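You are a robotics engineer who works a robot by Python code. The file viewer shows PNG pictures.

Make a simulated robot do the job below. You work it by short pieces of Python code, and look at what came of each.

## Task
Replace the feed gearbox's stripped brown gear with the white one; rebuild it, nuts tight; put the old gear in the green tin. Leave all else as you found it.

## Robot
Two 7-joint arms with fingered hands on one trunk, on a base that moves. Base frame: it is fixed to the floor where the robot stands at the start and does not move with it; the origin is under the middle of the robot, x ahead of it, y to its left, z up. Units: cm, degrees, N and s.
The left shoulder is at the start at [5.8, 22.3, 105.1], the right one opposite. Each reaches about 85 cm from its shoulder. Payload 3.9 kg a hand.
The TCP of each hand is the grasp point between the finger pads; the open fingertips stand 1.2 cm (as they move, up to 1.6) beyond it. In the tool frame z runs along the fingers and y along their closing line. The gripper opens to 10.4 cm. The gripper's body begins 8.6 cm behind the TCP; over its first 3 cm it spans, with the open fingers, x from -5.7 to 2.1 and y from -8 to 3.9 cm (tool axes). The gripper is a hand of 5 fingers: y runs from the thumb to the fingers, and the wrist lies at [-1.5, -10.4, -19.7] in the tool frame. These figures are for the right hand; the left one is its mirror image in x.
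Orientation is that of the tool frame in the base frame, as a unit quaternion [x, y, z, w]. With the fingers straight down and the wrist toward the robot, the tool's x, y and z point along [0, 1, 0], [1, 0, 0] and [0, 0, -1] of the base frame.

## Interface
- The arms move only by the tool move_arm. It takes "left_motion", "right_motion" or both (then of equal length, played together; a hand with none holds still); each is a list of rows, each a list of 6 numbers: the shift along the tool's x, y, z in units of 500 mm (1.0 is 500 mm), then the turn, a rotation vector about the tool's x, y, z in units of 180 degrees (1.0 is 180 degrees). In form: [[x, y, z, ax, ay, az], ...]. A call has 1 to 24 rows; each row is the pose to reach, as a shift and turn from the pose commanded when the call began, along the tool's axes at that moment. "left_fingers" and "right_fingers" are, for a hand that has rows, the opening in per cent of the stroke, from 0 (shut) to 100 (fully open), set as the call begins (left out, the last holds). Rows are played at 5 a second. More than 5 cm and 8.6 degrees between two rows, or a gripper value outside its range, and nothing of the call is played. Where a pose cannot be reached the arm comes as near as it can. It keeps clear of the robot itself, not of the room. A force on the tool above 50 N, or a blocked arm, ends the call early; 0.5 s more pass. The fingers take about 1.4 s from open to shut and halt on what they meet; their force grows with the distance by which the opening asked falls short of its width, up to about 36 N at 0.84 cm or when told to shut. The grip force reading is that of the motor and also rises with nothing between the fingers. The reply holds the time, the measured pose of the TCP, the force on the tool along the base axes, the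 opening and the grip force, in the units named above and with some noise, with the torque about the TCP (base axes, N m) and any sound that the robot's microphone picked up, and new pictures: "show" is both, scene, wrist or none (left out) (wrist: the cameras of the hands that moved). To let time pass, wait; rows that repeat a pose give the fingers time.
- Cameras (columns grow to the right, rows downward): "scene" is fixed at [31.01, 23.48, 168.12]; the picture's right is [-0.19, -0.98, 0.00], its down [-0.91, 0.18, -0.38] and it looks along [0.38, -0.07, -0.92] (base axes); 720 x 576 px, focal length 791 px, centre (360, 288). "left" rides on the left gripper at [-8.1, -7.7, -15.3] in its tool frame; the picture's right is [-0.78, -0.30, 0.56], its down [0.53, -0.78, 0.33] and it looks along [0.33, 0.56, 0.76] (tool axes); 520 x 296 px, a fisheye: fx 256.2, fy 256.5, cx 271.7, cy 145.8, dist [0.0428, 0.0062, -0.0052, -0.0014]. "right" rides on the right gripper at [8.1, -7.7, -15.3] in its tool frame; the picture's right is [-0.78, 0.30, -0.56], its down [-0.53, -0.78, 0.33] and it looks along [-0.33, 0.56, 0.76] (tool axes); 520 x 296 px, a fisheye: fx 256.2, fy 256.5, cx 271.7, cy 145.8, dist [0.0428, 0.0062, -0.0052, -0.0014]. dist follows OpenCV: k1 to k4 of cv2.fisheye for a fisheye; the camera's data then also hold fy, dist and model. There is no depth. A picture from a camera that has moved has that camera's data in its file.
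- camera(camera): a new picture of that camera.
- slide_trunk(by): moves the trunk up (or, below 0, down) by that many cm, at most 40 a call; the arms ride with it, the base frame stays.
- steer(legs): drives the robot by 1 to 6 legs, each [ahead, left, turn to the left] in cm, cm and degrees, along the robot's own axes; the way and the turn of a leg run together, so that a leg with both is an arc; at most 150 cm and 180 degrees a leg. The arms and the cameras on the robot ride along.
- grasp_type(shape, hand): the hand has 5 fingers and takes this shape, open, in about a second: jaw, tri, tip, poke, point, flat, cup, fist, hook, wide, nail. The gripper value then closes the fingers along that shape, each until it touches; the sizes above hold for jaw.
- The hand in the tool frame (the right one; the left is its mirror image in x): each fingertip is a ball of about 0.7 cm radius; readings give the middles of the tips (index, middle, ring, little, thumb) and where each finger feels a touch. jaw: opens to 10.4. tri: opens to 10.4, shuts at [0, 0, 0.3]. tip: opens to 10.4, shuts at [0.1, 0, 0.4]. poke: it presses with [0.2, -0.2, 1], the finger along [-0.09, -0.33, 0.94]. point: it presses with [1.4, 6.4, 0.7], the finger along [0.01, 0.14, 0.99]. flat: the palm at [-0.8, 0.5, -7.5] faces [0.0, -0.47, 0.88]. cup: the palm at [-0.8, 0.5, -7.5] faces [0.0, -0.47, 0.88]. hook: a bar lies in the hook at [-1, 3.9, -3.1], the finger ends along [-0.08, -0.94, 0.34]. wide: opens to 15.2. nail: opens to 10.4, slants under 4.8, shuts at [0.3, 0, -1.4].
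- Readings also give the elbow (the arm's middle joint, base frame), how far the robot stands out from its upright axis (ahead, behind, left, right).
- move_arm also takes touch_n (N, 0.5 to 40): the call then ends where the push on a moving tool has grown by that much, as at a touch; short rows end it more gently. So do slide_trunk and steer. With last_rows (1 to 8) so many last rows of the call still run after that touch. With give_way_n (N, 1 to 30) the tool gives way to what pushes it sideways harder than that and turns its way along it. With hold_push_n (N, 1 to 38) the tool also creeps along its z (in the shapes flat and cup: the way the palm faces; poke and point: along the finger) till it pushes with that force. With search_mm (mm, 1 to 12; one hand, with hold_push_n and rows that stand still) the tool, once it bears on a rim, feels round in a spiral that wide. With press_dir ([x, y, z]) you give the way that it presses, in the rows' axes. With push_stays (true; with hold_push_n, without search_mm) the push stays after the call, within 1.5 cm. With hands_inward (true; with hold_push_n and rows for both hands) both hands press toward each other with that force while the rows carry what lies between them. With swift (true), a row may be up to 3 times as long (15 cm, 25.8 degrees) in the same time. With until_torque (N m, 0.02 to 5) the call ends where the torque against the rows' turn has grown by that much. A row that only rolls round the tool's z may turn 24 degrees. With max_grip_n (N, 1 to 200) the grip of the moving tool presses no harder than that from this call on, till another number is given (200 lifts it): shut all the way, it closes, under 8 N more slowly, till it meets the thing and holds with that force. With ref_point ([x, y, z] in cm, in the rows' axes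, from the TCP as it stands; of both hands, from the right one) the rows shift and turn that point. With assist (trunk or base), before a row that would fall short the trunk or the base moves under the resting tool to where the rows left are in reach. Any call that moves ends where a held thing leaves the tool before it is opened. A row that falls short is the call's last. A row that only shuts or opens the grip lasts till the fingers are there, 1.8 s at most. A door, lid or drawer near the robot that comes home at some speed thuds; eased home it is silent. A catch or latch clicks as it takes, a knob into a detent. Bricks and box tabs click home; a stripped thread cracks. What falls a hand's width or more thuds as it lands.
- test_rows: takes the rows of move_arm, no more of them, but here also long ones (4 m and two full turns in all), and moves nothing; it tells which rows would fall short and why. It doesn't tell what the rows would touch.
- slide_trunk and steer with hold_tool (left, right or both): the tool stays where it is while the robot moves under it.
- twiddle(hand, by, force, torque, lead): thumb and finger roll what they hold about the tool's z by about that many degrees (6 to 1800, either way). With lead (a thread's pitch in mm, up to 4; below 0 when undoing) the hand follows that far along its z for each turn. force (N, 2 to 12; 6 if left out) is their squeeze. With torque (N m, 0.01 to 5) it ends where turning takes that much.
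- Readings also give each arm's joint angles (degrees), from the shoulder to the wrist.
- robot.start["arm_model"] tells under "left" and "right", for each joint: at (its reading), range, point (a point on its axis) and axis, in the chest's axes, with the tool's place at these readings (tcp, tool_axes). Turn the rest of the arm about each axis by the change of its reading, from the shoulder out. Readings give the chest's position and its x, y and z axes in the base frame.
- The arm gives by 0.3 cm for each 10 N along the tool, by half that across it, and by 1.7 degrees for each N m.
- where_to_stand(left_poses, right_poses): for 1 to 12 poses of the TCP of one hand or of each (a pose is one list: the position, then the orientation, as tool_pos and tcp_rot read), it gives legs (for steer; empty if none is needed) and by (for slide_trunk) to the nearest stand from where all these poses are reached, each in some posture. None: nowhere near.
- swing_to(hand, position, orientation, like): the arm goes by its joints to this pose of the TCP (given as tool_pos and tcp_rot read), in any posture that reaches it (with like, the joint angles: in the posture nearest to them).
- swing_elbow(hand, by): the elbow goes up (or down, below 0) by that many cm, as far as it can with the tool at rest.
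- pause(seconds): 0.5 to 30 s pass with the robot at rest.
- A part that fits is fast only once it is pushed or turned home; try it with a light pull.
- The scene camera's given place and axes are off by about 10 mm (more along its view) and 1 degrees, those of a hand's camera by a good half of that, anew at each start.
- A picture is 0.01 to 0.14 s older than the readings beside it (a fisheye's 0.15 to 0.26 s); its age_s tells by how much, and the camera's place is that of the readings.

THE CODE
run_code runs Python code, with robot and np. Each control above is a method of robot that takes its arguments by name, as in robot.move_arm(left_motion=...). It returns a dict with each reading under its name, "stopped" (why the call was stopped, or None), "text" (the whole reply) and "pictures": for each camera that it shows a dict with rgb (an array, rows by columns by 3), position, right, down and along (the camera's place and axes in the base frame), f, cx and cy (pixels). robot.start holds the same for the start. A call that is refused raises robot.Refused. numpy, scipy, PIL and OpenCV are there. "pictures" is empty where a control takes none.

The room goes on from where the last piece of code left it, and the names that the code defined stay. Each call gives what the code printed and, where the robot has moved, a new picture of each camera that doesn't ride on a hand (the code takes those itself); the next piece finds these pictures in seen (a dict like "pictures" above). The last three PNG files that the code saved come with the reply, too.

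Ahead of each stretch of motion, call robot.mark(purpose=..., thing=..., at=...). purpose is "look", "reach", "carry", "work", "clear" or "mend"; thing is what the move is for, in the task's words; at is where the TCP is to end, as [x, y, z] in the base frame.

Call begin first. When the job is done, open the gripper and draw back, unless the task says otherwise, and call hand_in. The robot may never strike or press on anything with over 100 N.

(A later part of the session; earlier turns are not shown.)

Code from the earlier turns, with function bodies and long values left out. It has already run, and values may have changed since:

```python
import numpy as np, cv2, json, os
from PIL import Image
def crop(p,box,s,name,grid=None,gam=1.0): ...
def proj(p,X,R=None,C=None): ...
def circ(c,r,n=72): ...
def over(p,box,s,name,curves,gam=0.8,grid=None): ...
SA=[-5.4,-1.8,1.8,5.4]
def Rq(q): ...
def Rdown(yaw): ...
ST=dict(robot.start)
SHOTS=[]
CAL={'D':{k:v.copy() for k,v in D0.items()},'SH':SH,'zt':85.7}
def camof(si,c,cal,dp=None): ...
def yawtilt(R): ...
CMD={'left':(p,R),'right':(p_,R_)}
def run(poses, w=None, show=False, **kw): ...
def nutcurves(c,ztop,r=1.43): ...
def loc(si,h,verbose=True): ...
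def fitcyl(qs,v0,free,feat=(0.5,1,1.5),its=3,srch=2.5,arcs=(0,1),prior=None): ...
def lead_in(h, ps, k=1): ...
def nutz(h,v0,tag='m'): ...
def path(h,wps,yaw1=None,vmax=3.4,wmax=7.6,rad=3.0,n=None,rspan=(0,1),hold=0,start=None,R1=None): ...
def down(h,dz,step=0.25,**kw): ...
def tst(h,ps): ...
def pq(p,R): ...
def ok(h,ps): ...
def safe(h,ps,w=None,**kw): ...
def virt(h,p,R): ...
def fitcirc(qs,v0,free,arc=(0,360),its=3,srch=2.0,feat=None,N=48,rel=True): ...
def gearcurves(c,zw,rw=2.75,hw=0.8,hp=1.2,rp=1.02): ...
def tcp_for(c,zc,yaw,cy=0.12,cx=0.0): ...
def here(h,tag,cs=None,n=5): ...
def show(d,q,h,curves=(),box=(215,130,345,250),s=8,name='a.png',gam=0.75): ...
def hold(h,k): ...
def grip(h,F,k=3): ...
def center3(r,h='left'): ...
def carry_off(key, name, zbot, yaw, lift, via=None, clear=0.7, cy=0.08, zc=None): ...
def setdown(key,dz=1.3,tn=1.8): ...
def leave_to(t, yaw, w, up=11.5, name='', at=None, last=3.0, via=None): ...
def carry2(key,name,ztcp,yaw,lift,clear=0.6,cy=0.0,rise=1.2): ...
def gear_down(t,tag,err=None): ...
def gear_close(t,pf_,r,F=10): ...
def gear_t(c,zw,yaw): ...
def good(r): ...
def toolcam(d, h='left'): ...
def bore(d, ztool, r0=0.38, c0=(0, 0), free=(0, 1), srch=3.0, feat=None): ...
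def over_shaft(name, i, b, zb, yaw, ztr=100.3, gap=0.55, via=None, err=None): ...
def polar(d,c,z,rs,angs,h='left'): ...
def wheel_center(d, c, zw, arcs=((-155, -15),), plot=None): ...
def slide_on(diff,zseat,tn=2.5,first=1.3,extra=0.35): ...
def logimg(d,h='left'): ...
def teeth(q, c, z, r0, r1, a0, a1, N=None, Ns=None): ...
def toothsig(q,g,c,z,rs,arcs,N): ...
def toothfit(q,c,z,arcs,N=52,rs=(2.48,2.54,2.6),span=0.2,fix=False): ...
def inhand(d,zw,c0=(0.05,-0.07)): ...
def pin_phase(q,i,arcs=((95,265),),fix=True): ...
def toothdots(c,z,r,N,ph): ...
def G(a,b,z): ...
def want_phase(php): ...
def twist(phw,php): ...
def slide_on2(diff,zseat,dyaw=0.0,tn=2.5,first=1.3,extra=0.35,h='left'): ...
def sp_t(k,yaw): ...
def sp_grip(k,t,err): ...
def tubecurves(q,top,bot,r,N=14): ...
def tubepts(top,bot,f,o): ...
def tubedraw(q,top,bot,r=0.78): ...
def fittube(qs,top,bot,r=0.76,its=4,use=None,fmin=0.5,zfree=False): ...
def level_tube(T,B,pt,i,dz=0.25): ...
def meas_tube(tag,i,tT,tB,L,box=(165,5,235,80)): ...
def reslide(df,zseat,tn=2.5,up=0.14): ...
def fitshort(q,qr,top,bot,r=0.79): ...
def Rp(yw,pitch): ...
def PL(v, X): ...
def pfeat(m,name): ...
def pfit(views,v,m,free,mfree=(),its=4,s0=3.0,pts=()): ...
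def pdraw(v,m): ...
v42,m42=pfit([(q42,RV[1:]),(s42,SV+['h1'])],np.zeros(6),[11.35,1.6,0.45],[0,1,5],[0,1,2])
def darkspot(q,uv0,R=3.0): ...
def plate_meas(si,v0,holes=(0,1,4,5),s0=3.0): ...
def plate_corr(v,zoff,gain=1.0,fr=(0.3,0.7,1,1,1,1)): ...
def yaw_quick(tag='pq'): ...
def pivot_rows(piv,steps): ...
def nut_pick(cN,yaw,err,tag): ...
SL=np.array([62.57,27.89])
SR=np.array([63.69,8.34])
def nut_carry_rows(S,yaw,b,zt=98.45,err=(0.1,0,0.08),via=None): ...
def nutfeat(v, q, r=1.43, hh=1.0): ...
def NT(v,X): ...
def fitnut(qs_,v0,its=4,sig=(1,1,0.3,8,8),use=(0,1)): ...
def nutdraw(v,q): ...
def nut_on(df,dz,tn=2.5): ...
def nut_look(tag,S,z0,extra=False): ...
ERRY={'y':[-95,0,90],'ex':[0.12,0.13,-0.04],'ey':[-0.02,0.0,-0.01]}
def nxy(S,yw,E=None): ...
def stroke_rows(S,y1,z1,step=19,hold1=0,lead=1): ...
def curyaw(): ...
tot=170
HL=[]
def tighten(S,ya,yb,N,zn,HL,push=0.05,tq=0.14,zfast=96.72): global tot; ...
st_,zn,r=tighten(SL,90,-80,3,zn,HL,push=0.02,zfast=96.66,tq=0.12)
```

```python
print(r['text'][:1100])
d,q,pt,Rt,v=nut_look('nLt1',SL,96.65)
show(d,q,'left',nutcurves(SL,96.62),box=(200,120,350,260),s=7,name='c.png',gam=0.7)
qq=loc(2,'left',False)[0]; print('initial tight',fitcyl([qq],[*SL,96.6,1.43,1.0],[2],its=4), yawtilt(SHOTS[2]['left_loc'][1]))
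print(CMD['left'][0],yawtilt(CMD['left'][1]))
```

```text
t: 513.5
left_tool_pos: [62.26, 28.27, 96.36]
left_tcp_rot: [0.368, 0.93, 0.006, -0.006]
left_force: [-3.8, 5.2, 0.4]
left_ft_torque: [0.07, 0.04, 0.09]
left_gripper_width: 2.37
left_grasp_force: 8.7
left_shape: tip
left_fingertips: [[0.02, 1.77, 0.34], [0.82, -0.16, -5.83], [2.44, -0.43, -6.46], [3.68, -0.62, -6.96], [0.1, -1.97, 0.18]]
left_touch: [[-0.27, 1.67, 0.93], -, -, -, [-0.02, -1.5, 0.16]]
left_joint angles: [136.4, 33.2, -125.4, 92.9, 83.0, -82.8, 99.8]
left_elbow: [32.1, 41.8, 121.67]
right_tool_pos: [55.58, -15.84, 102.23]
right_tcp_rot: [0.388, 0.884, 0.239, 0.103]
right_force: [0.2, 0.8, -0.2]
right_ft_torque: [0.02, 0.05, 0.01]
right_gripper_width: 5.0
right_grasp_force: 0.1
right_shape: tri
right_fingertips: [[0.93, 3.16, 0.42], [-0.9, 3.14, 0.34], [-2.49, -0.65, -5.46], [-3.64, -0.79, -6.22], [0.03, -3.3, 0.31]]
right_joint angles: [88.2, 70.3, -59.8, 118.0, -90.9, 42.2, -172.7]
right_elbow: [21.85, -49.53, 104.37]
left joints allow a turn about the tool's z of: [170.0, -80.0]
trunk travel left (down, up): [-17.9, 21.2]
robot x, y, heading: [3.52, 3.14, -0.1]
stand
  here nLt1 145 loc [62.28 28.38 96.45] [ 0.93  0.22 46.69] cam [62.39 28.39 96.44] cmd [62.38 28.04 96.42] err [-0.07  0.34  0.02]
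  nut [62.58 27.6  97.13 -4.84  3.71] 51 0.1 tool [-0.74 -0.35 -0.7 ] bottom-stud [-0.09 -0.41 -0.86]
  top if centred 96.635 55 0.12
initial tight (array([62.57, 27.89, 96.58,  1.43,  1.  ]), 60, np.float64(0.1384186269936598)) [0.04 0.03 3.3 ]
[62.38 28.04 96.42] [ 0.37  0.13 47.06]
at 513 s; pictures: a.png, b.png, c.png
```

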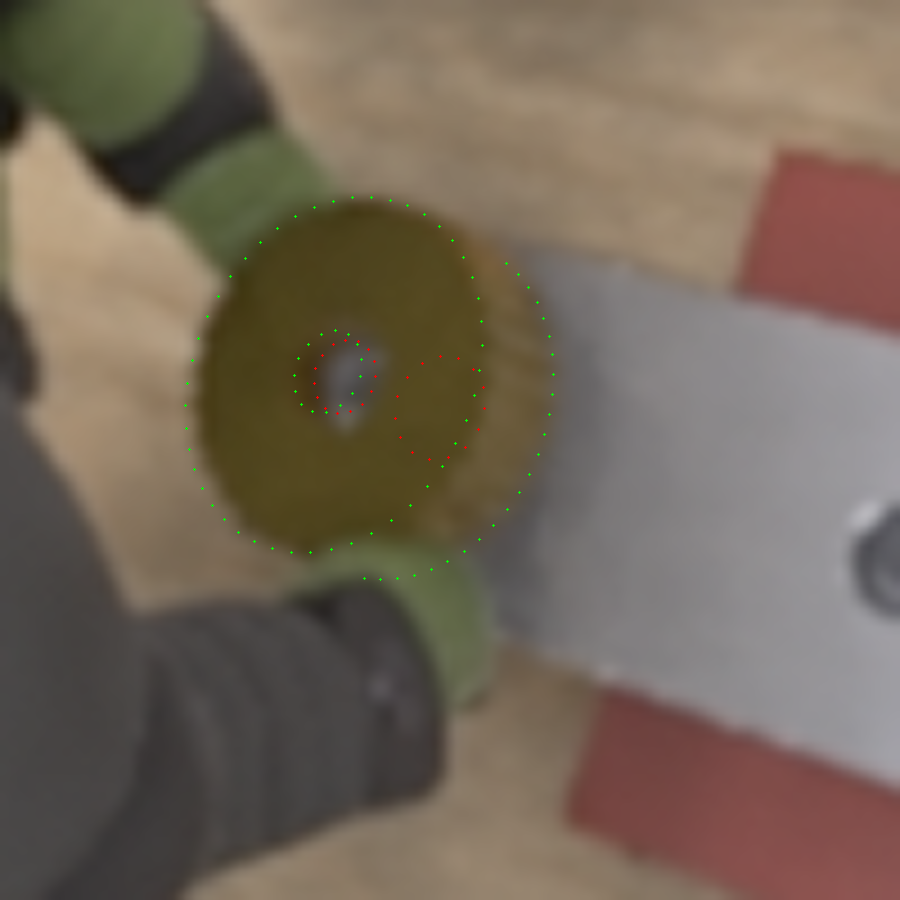

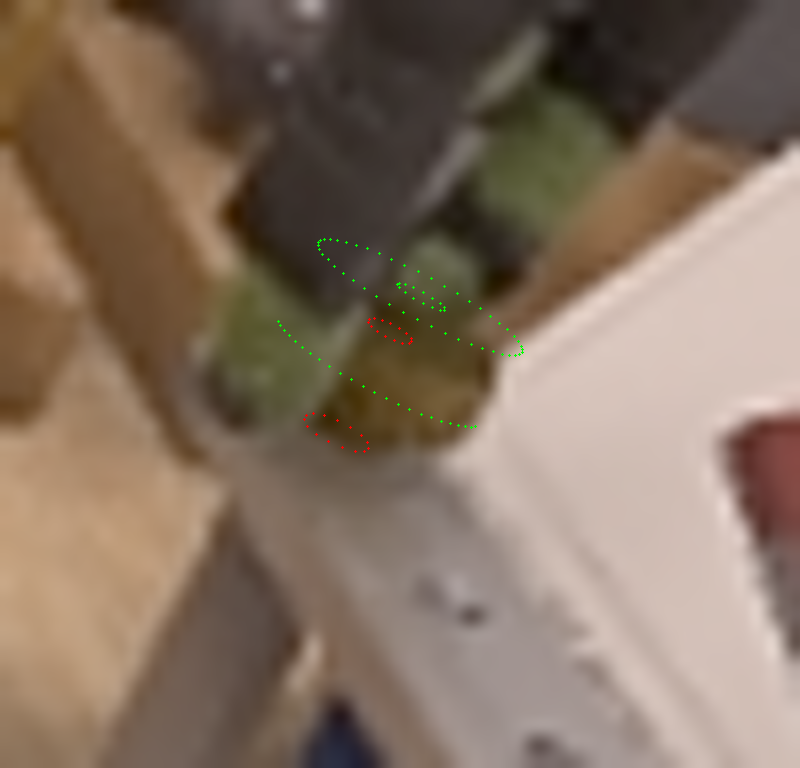

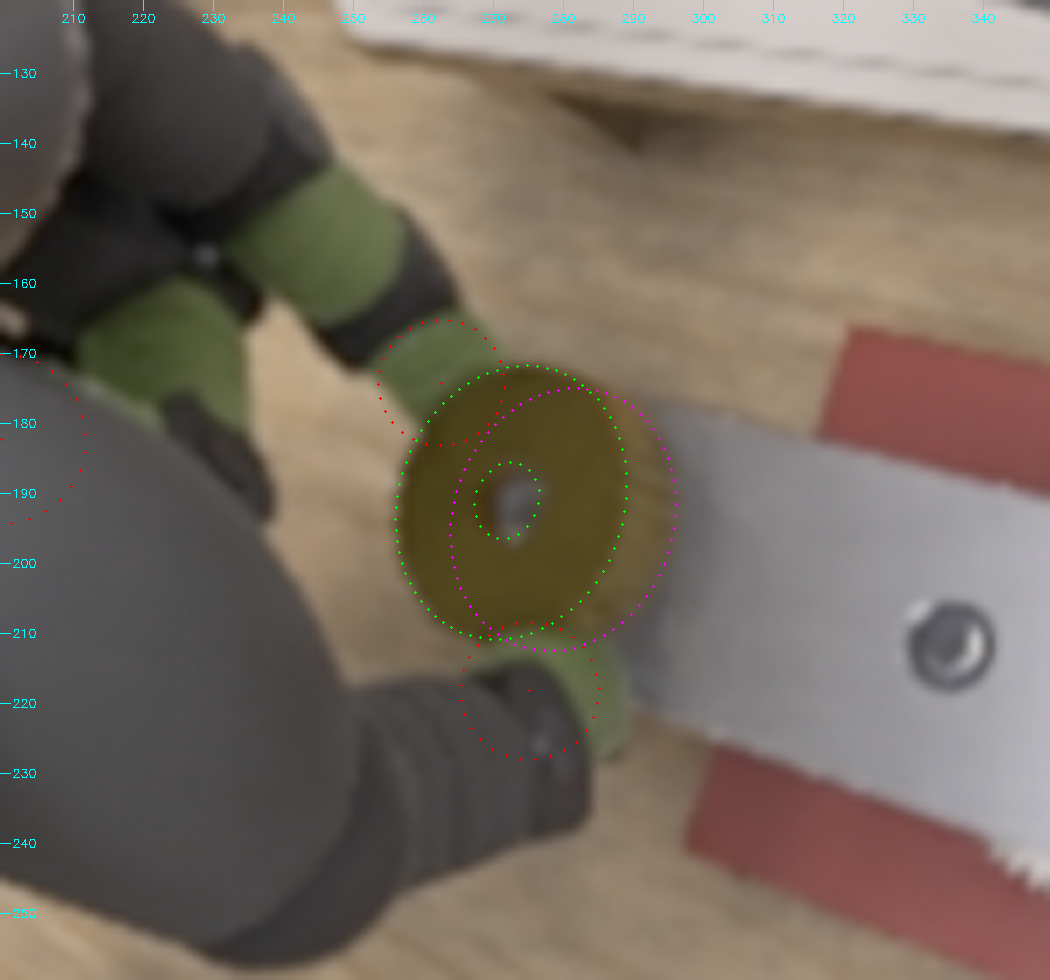

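```python
robot.mark(purpose='mend',thing='left nut',at=[float(SL[0]),float(SL[1]),96.6])
tg=np.r_[nxy(SL,47),96.52]; p,R=CMD['left']
r=run({'left':[(p+(tg-p)*f,Rdown(47)) for f in (0.1,0.5,1,1,1)]},{'left':3.6})
d,q,pf,Rt=here('left','nLre',('left',),n=6); pt=d['left_loc'][0]
print('nut in tool',Rt.T@(np.r_[SL,96.6]-pt), fitcyl([q],[*SL,96.63,1.43,1.0],[2],its=4))
show(d,q,'left',nutcurves(SL,96.62),box=(200,120,350,260),s=7,name='c.png',gam=0.7)
```

```text
t 515.3 left [62.54 28.09 96.56] [ 0.25  0.03 46.7 ] F [0.0, -0.1, 0.0] T [0.0, -0.01, -0.01] w 3.7 g 0.1 left_mean force=[-0.03, 0.05, -0.21]
  here nLre 146 loc [62.49 27.95 96.58] [ 0.14  0.16 46.73] cam [62.54 28.09 96.56] cmd [62.51 27.88 96.52] err [-0.01  0.11  0.05]
nut in tool [-0.1   0.01 -0.02] (array([62.57, 27.89, 96.63,  1.43,  1.  ]), 59, np.float64(0.0820437077188684))
at 515 s; pictures: scene, c.png
```

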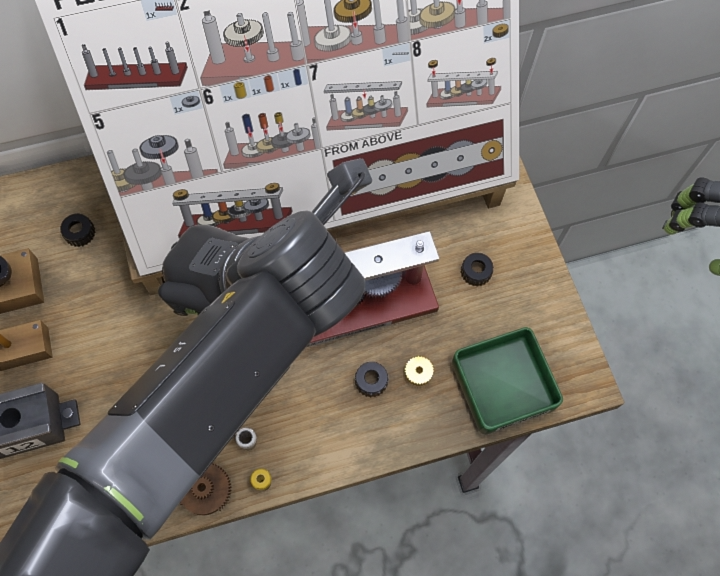

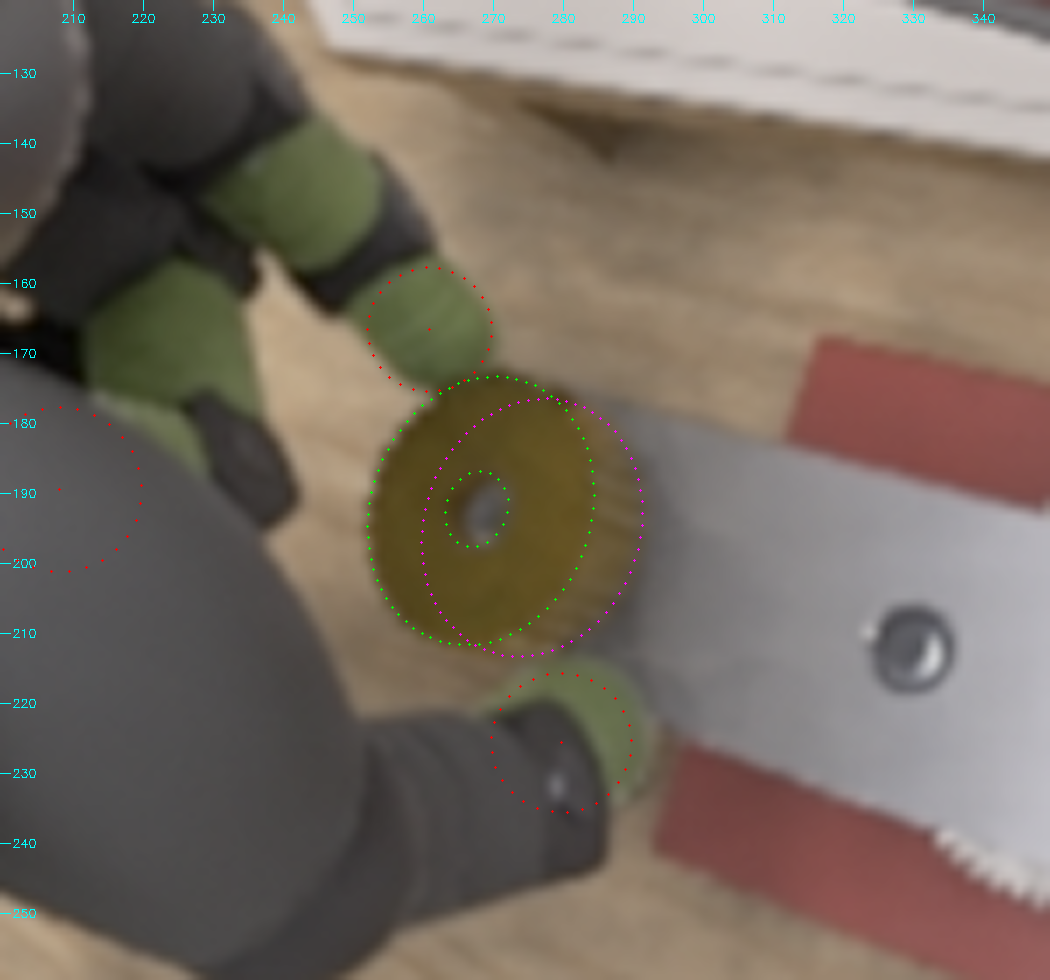

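```python
ERRY={'y':[-95,0,47,90],'ex':[0.12,0.1,-0.04,-0.05],'ey':[-0.02,0.0,0.08,0.02]}; CT=np.array([-0.02,0.05,0])
robot.mark(purpose='work',thing='left nut',at=[float(SL[0]),float(SL[1]),96.55])
y0=curyaw(); ps=stroke_rows(SL,-80,96.47,step=9,lead=3,hold1=1); print(len(ps))
r=run({'left':ps[:24]},{'left':0},max_grip_n=12,until_torque=0.12); tot+=y0-curyaw()
d,q,pf,Rt=here('left','nLt2',('left',),n=6); pt=d['left_loc'][0]
print(tot,'nut in tool',Rt.T@(np.r_[SL,96.6]-pt), fitcyl([q],[*SL,96.6,1.43,1.0],[2],its=4))
show(d,q,'left',nutcurves(SL,96.6),box=(200,120,350,260),s=7,name='c.png',gam=0.7)
```

```text
23
t 520.0 left [62.59 28.05 96.53] [ -0.11  -0.22 -80.09] F [0.7, 0.2, -0.2] T [-0.02, 0.01, 0.08] w 2.14 g 12.2 left_touch=[[0.07, 1.57, 0.38], None, None, None, [-0.01, -1.42, 0.32]]
  here nLt2 147 loc [62.67 27.93 96.54] [ -0.09  -0.24 -79.73] cam [62.59 28.05 96.53] cmd [62.46 27.96 96.47] err [0.18 0.01 0.07]
1529.937645343276 nut in tool [-0.11  0.03 -0.06] (array([62.57, 27.89, 96.62,  1.43,  1.  ]), 52, np.float64(0.20052503806215813))
at 520 s; pictures: scene, c.png
```

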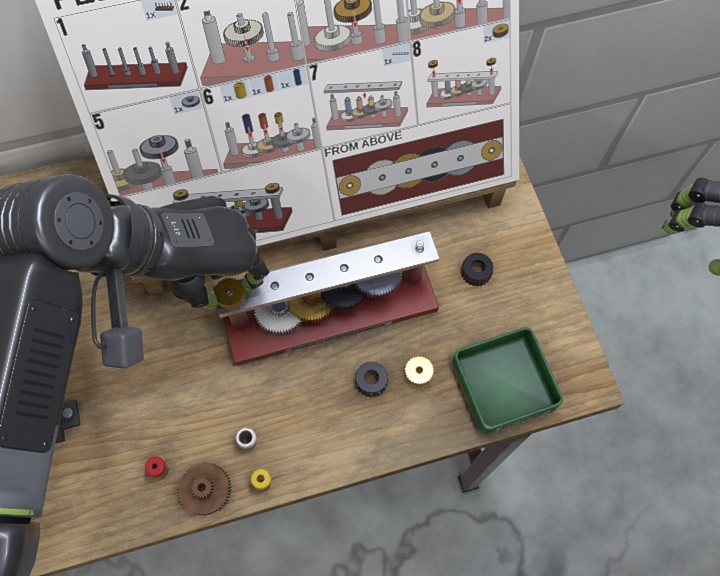

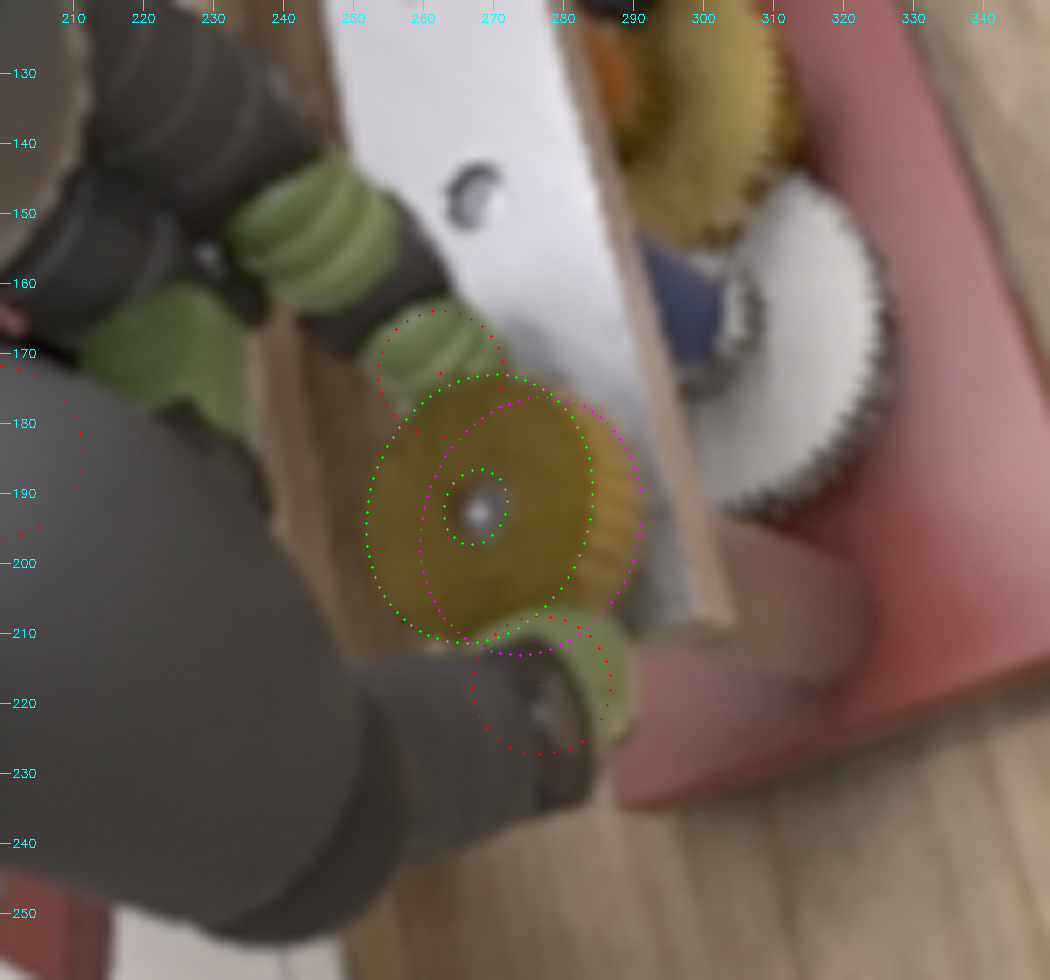

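```python
print(r['left_fingertips'][0],r['left_fingertips'][4])
r=run({'left':stroke_rows(SL,47,96.5,step=20,hold1=2,lead=2)},{'left':3.6})
d,q,pf,Rt=here('left','nLre2',('left',),n=8); pt=d['left_loc'][0]
print('nut in tool',Rt.T@(np.r_[SL,96.6]-pt))
for si in (146,len(SHOTS)-1):
    print(fitcyl([camof(si,'left',CAL)],[*SL,96.6,1.43,1.0],[2],its=4)[0][2])
ims=[crop(SHOTS[i]['left'],(235,155,315,235),9,None,10,0.7) for i in (146,len(SHOTS)-1)]
Image.fromarray(np.hstack(ims)).save('a.png')
```

```text
[0.01, 1.9, 0.38] [-0.01, -1.95, 0.25]
t 522.7 left [62.65 27.86 96.53] [ 0.    0.02 47.03] F [0.0, 0.0, 0.0] T [0.01, -0.06, -0.02] w 3.73 g 0.0 left_mean force=[-0.1, -0.28, 0.17]
  here nLre2 148 loc [62.61 27.88 96.5 ] [-0.01  0.05 47.09] cam [62.65 27.86 96.53] cmd [62.56 27.79 96.5 ] err [0.06 0.09 0.01]
nut in tool [ 0.04 -0.02 -0.1 ]
96.62687188419527
96.58877174459238
at 523 s; pictures: scene, a.png
```

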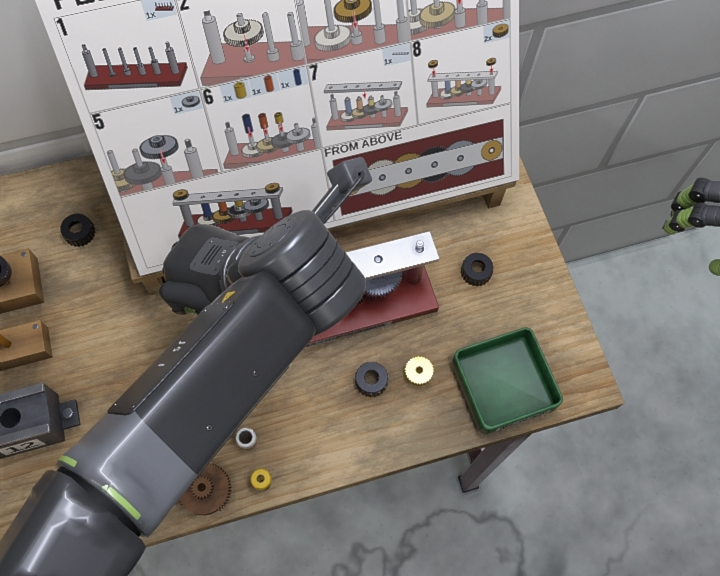

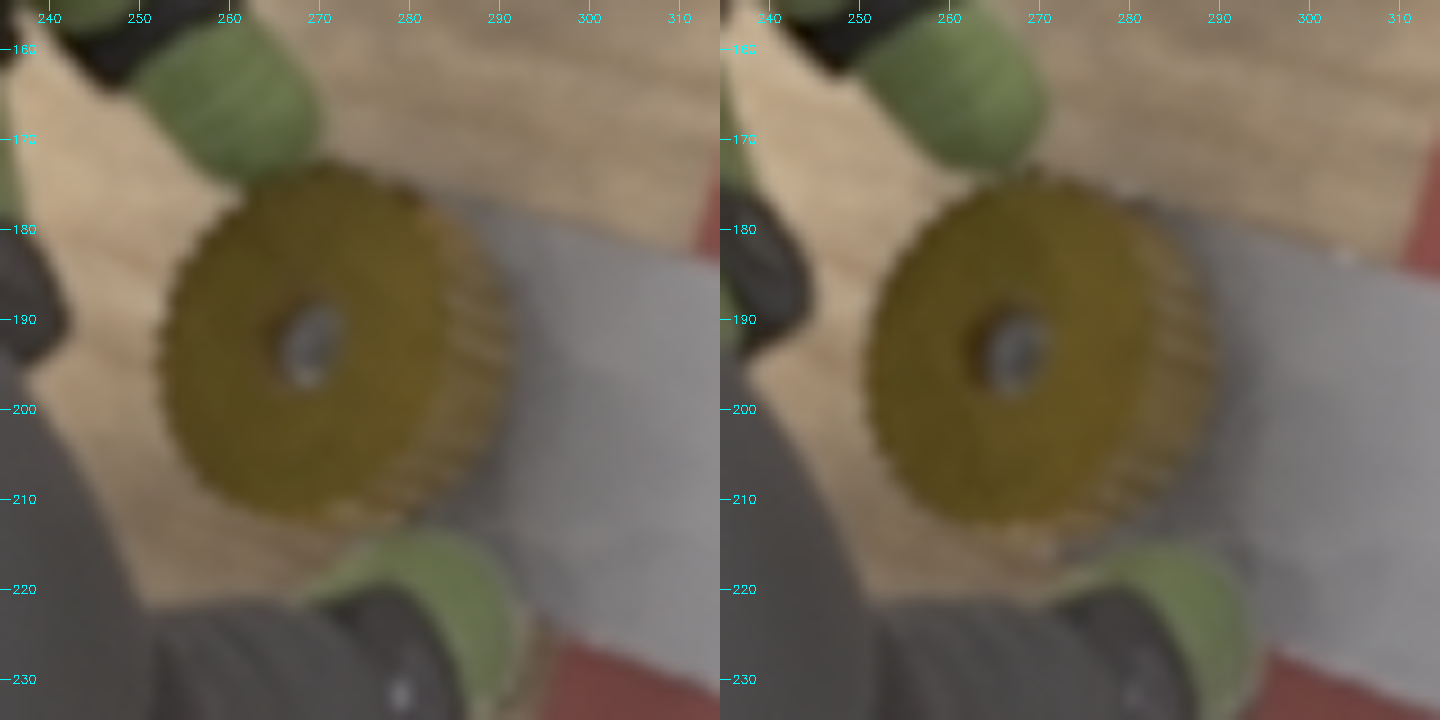

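```python
def final_rows(S,dy,step=4.0,lead=4):
    p0,R0=CMD['left']; y0=curyaw(); e0=p0[:2]-nxy(S,y0); k=int(dy/step)
    ys=[y0-0.02*(i+1) for i in range(lead)]+[y0-step*(i+0.6) for i in range(k)]
    return [(np.r_[nxy(S,y)+e0,p0[2]],Rdown(y)) for y in ys][:24]
y0=curyaw()
r=run({'left':final_rows(SL,80)},{'left':0},max_grip_n=18,until_torque=0.18); tot+=y0-curyaw()
d,q,pf,Rt=here('left','nLt3',('left',),n=6); pt=d['left_loc'][0]
print(tot,curyaw(),'nut in tool',Rt.T@(np.r_[SL,96.6]-pt),r['left_fingertips'][0],r['left_fingertips'][4],[l for l in r['text'].split('\n') if 'sound' in l or 'heard' in l])
show(d,q,'left',nutcurves(SL,96.58),box=(200,120,350,260),s=7,name='c.png',gam=0.7)
```

```text
t 529.2 left [62.54 28.01 96.54] [ 0.   -0.03 -0.05] F [-1.6, -0.6, 0.2] T [0.02, -0.03, 0.18] w 2.16 g 17.9 left_touch=[[-0.34, 1.48, 0.41], None, None, None, [-0.21, -1.41, 0.23]]
    ['stopped in row 17 (left hand): the torque grew by the amount asked; the commanded pose is now the measured one']
  here nLt3 149 loc [62.54 27.95 96.52] [ 0.04 -0.11 -0.16] cam [62.54 28.01 96.54] cmd [62.48 27.79 96.49] err [0.05 0.18 0.04]
1577.1359437050955 -0.1982983618195994 nut in tool [-0.06  0.03 -0.08] [-0.31, 1.8, 0.33] [-0.2, -1.81, 0.37] []
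at 529 s; pictures: scene, c.png
```

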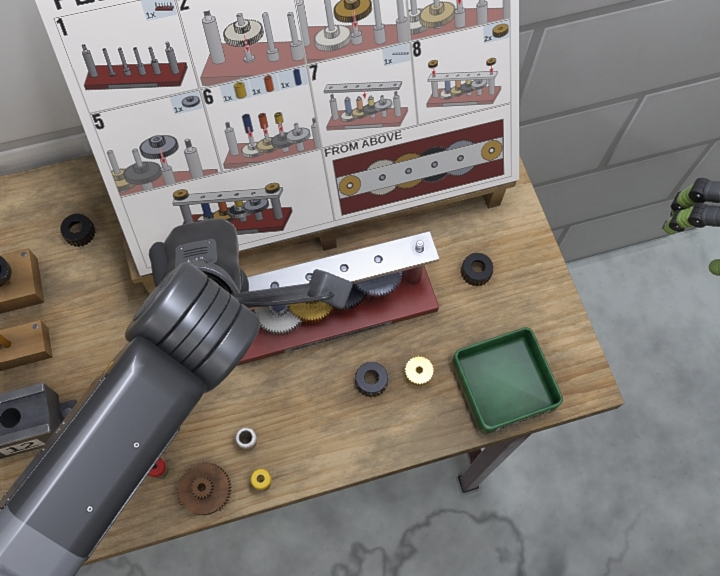

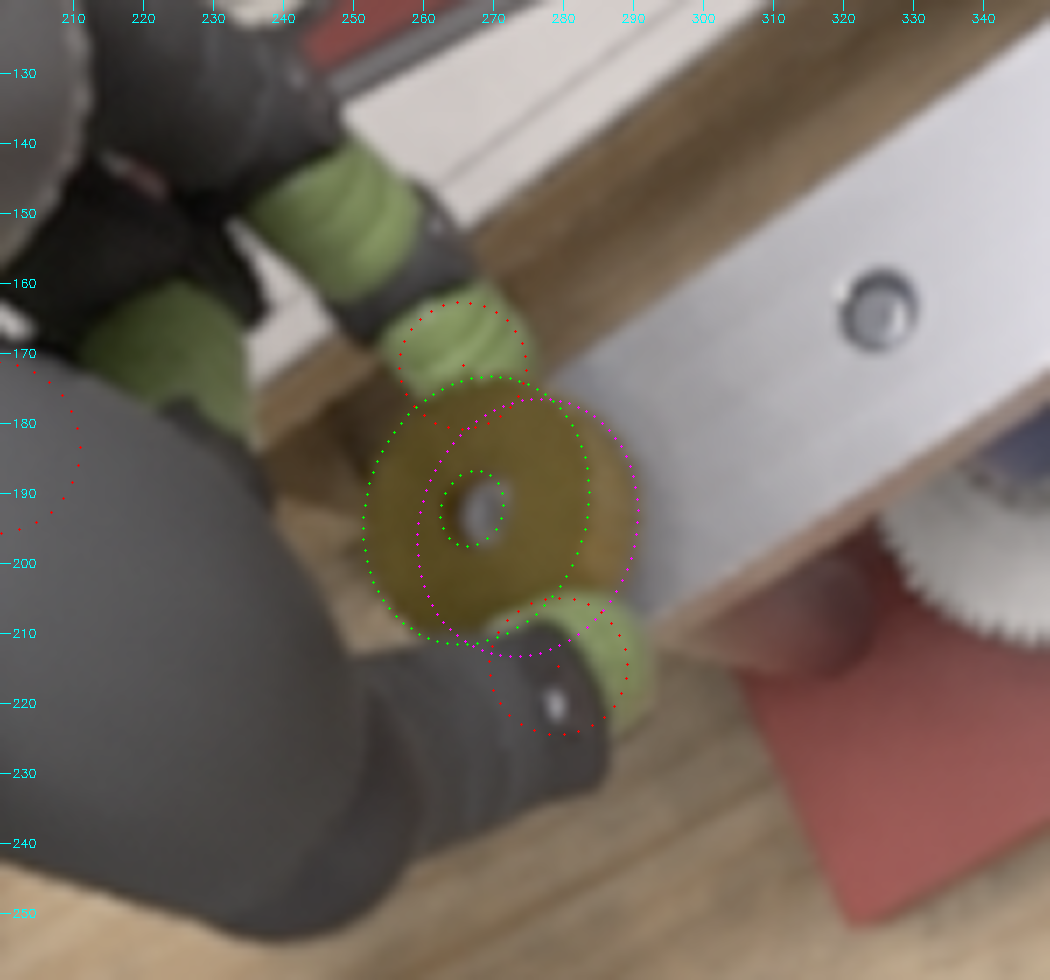

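```python
robot.mark(purpose='clear',thing='left nut',at=[float(SL[0]),float(SL[1]),100.5])
p,R=CMD['left']
r=run({'left':[(p+[0,0,0.01],R),(p+[0,0,0.04],R),(p+[0,0,0.12],R)]},{'left':4.2})
d,q,pf,Rt=here('left','nLdone',('left',),n=10); si=len(SHOTS)-1
for s_ in (2,si):
    qq=camof(s_,'left',CAL)
    z=fitcyl([qq],[*SL,96.6,1.43,1.0],[2],its=4)[0][2]; h1=fitcirc([qq],[*G(SA[0],0,95.05),0.45],[0,1])[0]
    print(s_,'nut top %.3f'%z,'hole1',h1-[*G(SA[0],0,95.05),0])
ims=[crop(SHOTS[i]['left'],(235,145,345,235),7,None,10,0.7) for i in (2,si)]
Image.fromarray(np.hstack(ims)).save('a.png')
for s_ in range(24,29): print(s_,SHOTS[s_]['tag'],SHOTS[s_]['st']['left_ft_torque'],SHOTS[s_]['st']['left_gripper_width'])
for s_ in range(2,7): print(s_,SHOTS[s_]['tag'],SHOTS[s_]['st']['left_ft_torque'],SHOTS[s_]['st']['left_gripper_width'])
```

```text
t 531.9 left [62.61 27.96 96.69] [ 0.1   0.02 -0.37] F [0.7, -0.1, -0.6] T [0.03, -0.02, 0.0] w 4.36 g 0.0
  here nLdone 150 loc [62.56 27.93 96.71] [ 0.06 -0.05 -0.38] cam [62.61 27.96 96.69] cmd [62.48 27.79 96.61] err [0.09 0.15 0.09]
2 nut top 96.584 hole1 [-0.04 -0.02  0.    0.45]
150 nut top 96.582 hole1 [-0.02 -0.05  0.    0.45]
24 aboveR [0.0, 0.01, 0.0] 4.28
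25 m [-0.01, -0.01, 0.0] 3.48
26 m [0.0, 0.02, -0.01] 3.53
27 m [0.03, 0.03, -0.02] 3.57
28 m [-0.03, 0.01, 0.01] 3.71
2 atL [-0.01, 0.01, 0.04] 5.24
3 tw1 [0.03, 0.0, -0.03] 2.38
4 back1 [0.0, 0.0, 0.02] 3.92
5 fw1 [0.0, -0.02, -0.02] 2.67
6 back2 [0.01, 0.0, -0.01] 3.73
at 532 s; pictures: scene, a.png
```

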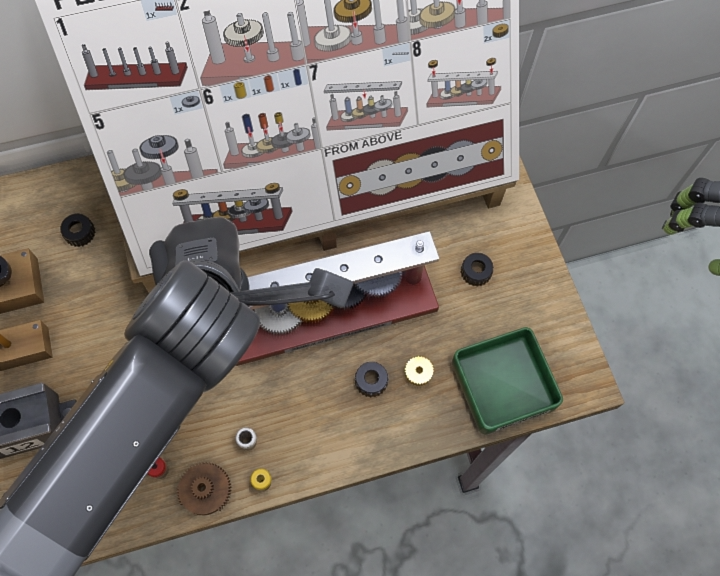

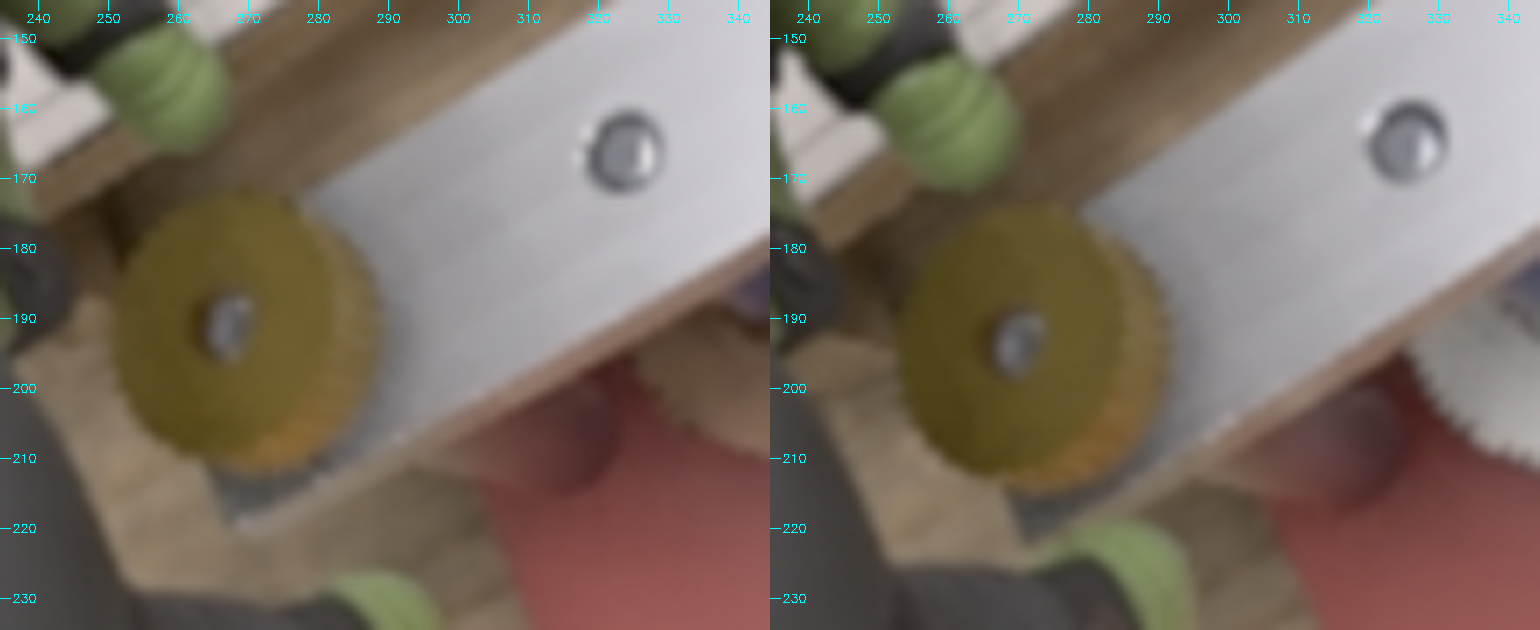

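```python
cR=np.array([53.31,10.25])
def to_nutR(yw):
    p,R=CMD['left']; t=np.array([*cR,87.36])
    ps=[(p+[0,0,0.8],R)]
    return ps+path('left',[np.array([p[0],p[1],100.0]),np.array([54.5,12.5,98.0]),t+[0,0,5.5],t+[0,0,2.6]],yw,start=ps[-1],rad=2.5,vmax=3.4,rspan=(0.15,0.85),hold=1)
for yw in (-15,0,15):
    ps=to_nutR(yw); print(yw,len(ps),tst('left',ps+[(np.array([*cR,87.3]),Rdown(yw))])[:200])
    for ya in (62,75):
        pp=[ps[i] for i in (1,4,7,10,len(ps)-1)]+[(np.array([*cR,87.3]),Rdown(yw)),(np.array([*cR,99]),Rdown(yw+(ya-yw)*0.4)),(np.r_[SR,100],Rdown(ya))]+[(np.r_[SR,96.6],Rdown(y_)) for y_ in np.linspace(ya,-95,8)]+[(np.r_[SR,96.6],Rdown(y_)) for y_ in np.linspace(-95,ya,6)[1:]]
        print('    ',ya,tst('left',pp)[:200])
for ya in (62,75):
    print(ya,'cam',virt('left',np.r_[SR,96.5],Rdown(ya))['position'],'wrist',np.r_[SR,96.5]+Rdown(ya)@[1.5,-10.4,-19.7])
print(CMD['right'][0]+np.array(ST['right_fingertips'])@CMD['right'][1].T)
```

```text
-15 13 every row is in reach
     62 every row is in reach
     75 every row is in reach
0 13 every row is in reach
     62 every row is in reach
     75 every row is in reach
15 13 every row is in reach
     62 every row is in reach
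     75 every row is in reach
62 cam [ 67.4   -2.27 111.76] wrist [ 57.48  -0.14 116.2 ]
75 cam [ 69.69  -1.16 111.76] wrist [ 59.55  -1.32 116.2 ]
[[ 56.97 -12.78 103.72]
 [ 58.2  -14.14 103.78]
 [ 54.86 -19.58 106.9 ]
 [ 55.3  -20.75 107.49]
 [ 53.53 -17.36 100.58]]
at 532 s; pictures: scene
```

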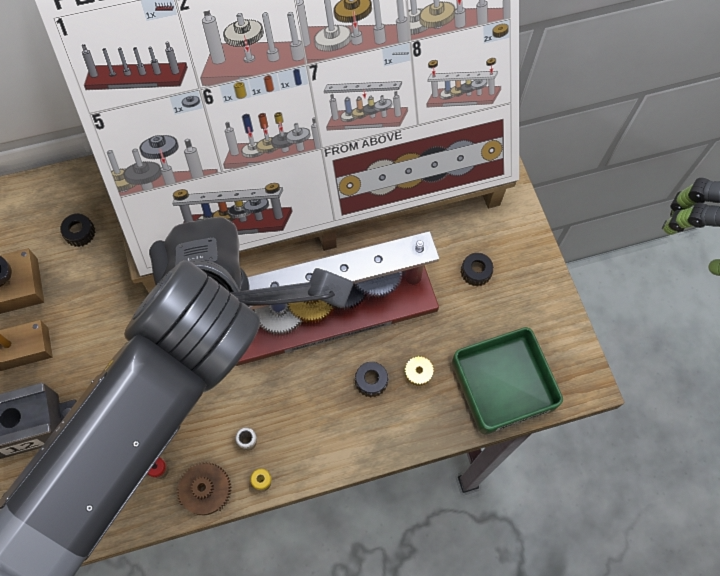

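```python
robot.mark(purpose='reach',thing='right nut',at=[float(cR[0]),float(cR[1]),87.4])
r=safe('left',to_nutR(0),w=3.9)
d,q,pf,Rt=here('left','nutR_pre',('left',))
v,n_,m_=fitcyl([q],[*cR,87.43,1.43,1.0],[0,1]); print(v,n_,m_)
show(d,q,'left',nutcurves(v,87.43),box=(220,130,350,260),s=6,name='b.png',gam=0.7)
if np.abs(v[:2]-cR).max()<0.2:
    e_=pf-CMD['left'][0]
    r,d,q,pf,Rt=nut_pick(v[:2],0,[0.12,-0.02,0.0],'nR')
```

```text
t 535.1 left [53.42 10.38 90.  ] [0.14 0.08 0.09] F [0.3, -0.6, 0.1] T [0.01, 0.0, -0.01] w 3.95 g 0.1
  here nutR_pre 151 loc [53.41 10.31 90.01] [0.17 0.1  0.12] cam [53.42 10.38 90.  ] cmd [53.31 10.25 89.96] err [0.1  0.08 0.05]
[53.28 10.31 87.43  1.43  1.  ] 60 0.19414401119335423
t 536.2 left [53.33 10.63 87.41] [0.13 0.09 0.14] F [1.4, 0.3, 0.8] T [0.03, 0.0, 0.0] w 3.95 g 0.0 left_mean force=[0.15, -0.13, -0.01]
  here nR_down 152 loc [53.23 10.44 87.45] [0.17 0.17 0.09] cam [53.33 10.63 87.41] cmd [53.14 10.33 87.34] err [0.12 0.17 0.1 ]
  off [-0.    0.19  0.1 ]
  nut in tool [-0.14 -0.    0.02] 60 0.22882416957327947
t 537.5 left [53.39 10.29 87.43] [0.13 0.04 0.06] F [1.2, -0.3, 0.0] T [-0.01, 0.0, 0.02] w 2.7 g 7.0 left_mean force=[0.22, -0.1, 0.14] left_touch=[[0.07, 1.44, 0.42], None, None, None, [0.16, -1.52, 0.32]]
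  here nR_grip 153 loc [53.21 10.31 87.42] [0.19 0.15 0.13] cam [53.39 10.29 87.43] cmd [53.13 10.22 87.34] err [0.14 0.09 0.08]
  nut in tool [ 0.08 -0.02 -0.01] 57 0.1422774743404409
at 537 s; pictures: scene, b.png, a.png
```

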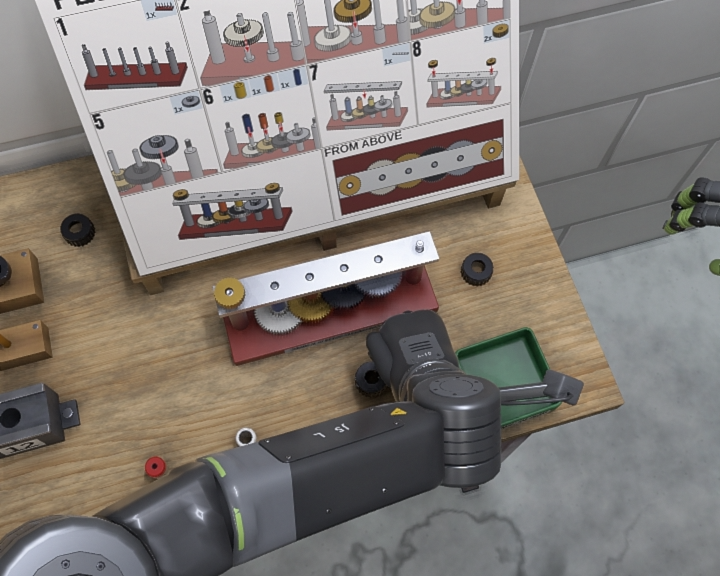

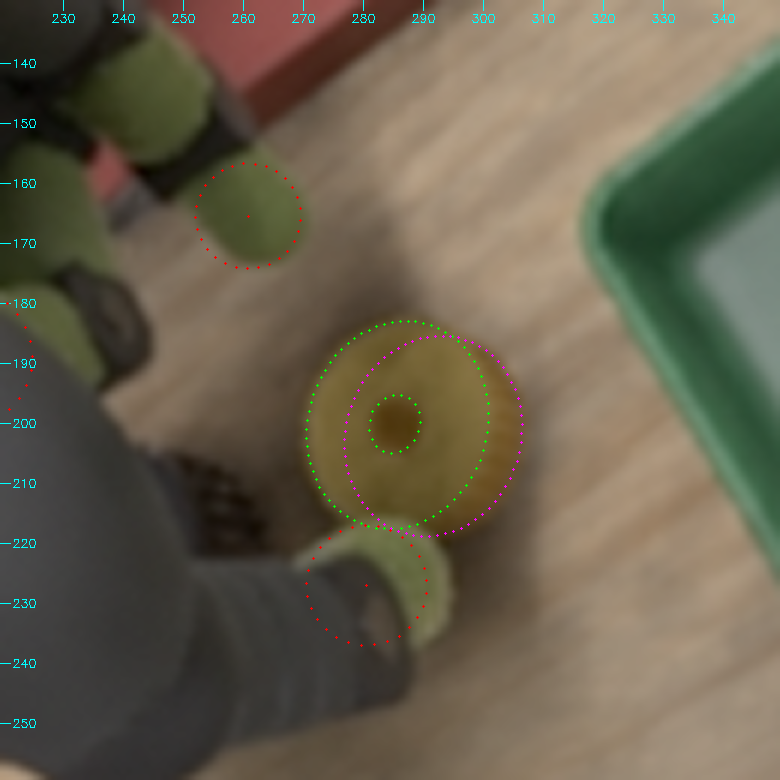

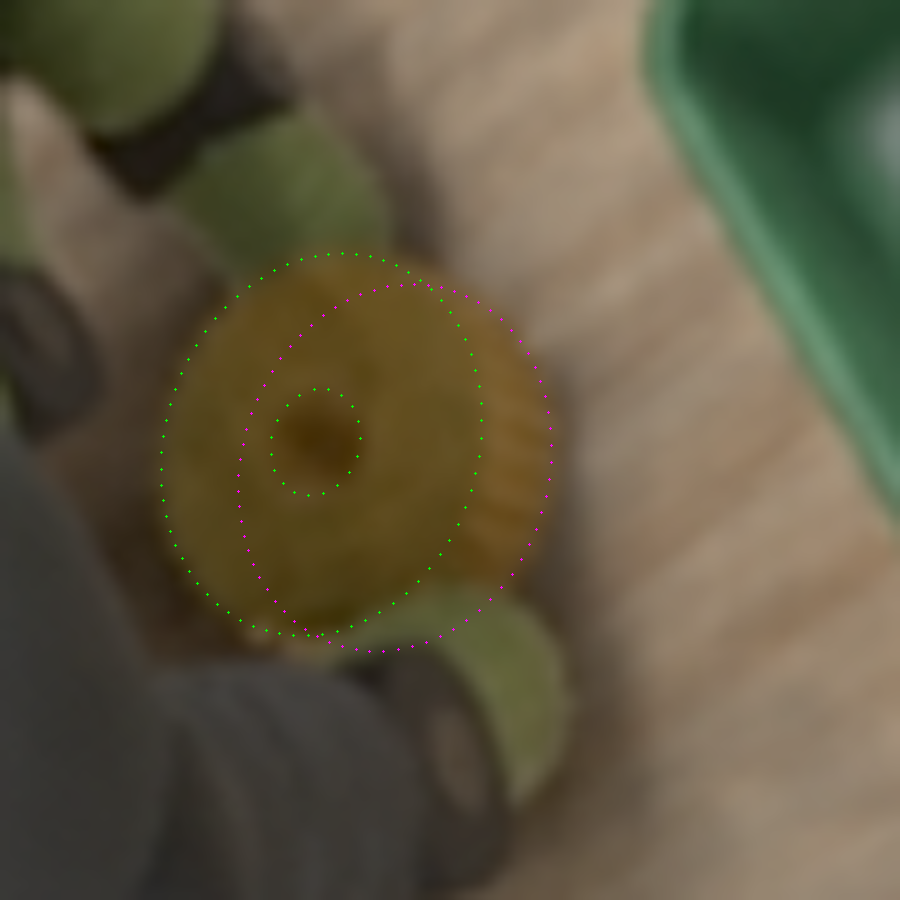

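```python
robot.mark(purpose='carry',thing='right nut',at=[float(SR[0]),float(SR[1]),97.0])
r=safe('left',nut_carry_rows(SR,65,[0.06,-0.02],zt=98.45,err=(0.0,0.02,0.1)))
d,q,pf,Rt=here('left','nRhover',('left','right'),n=8); pt=d['left_loc'][0]; si=len(SHOTS)-1
qr=loc(si,'right',False)[0]
v0=np.r_[pt+Rt@[0.06,-0.02,-0.02],0,0]
for qq in ([q],[q,qr]):
    v,n_,m_=fitnut(qq,v0,sig=(1,1,0.1,4,4)); print(v,n_,m_,'tool',Rt.T@(v[:3]-pt),'bottom-stud',NT(v,[0,0,-1.5])-np.r_[SR,96.5])
st=[(circ(np.r_[SR,96.5],0.3,16),(255,0,0)),(circ(np.r_[SR,95.05],0.45,16),(255,0,0))]
over(q,(235,150,335,250),9,'a.png',nutdraw(v,q)+st+pdraw(v42,m42)[:6],gam=0.7)
u0=proj(qr,v[None,:3])[0].astype(int); over(qr,(u0[0]-28,max(0,u0[1]-22),u0[0]+28,u0[1]+34),16,'b.png',nutdraw(v,qr)+st,gam=0.7)
qq=loc(24,'left',False)[0]; print('initial tight',fitcyl([qq],[*SR,96.6,1.43,1.0],[2],its=4), yawtilt(SHOTS[24]['left_loc'][1]))
```

```text
t 541.2 left [63.75  8.34 98.39] [ 0.37 -0.13 64.58] F [-0.2, 0.8, -0.4] T [0.0, 0.0, -0.03] w 2.33 g 9.7 left_mean force=[-0.3, -0.21, -0.72] left_touch=[[0.08, 1.32, 0.37], None, None, None, [0.13, -1.33, 0.25]]
  here nRhover 154 loc [63.76  8.2  98.48] [ 0.34  0.   64.66] cam [63.75  8.34 98.39] cmd [63.75  8.31 98.35] err [ 0.01 -0.07  0.1 ]
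[63.6   8.23 98.45 -1.42 -0.36] 63 0.14 tool [ 0.16 -0.04  0.03] bottom-stud [-0.08 -0.15  0.45]
[63.62  8.2  98.5  -1.93 -0.21] 100 0.17 tool [ 0.13 -0.06 -0.02] bottom-stud [-0.07 -0.19  0.5 ]
initial tight (array([63.69,  8.34, 96.7 ,  1.43,  1.  ]), 60, np.float64(0.09975156838027362)) [ -0.08   0.12 -95.08]
at 541 s; pictures: scene, a.png, b.png
```

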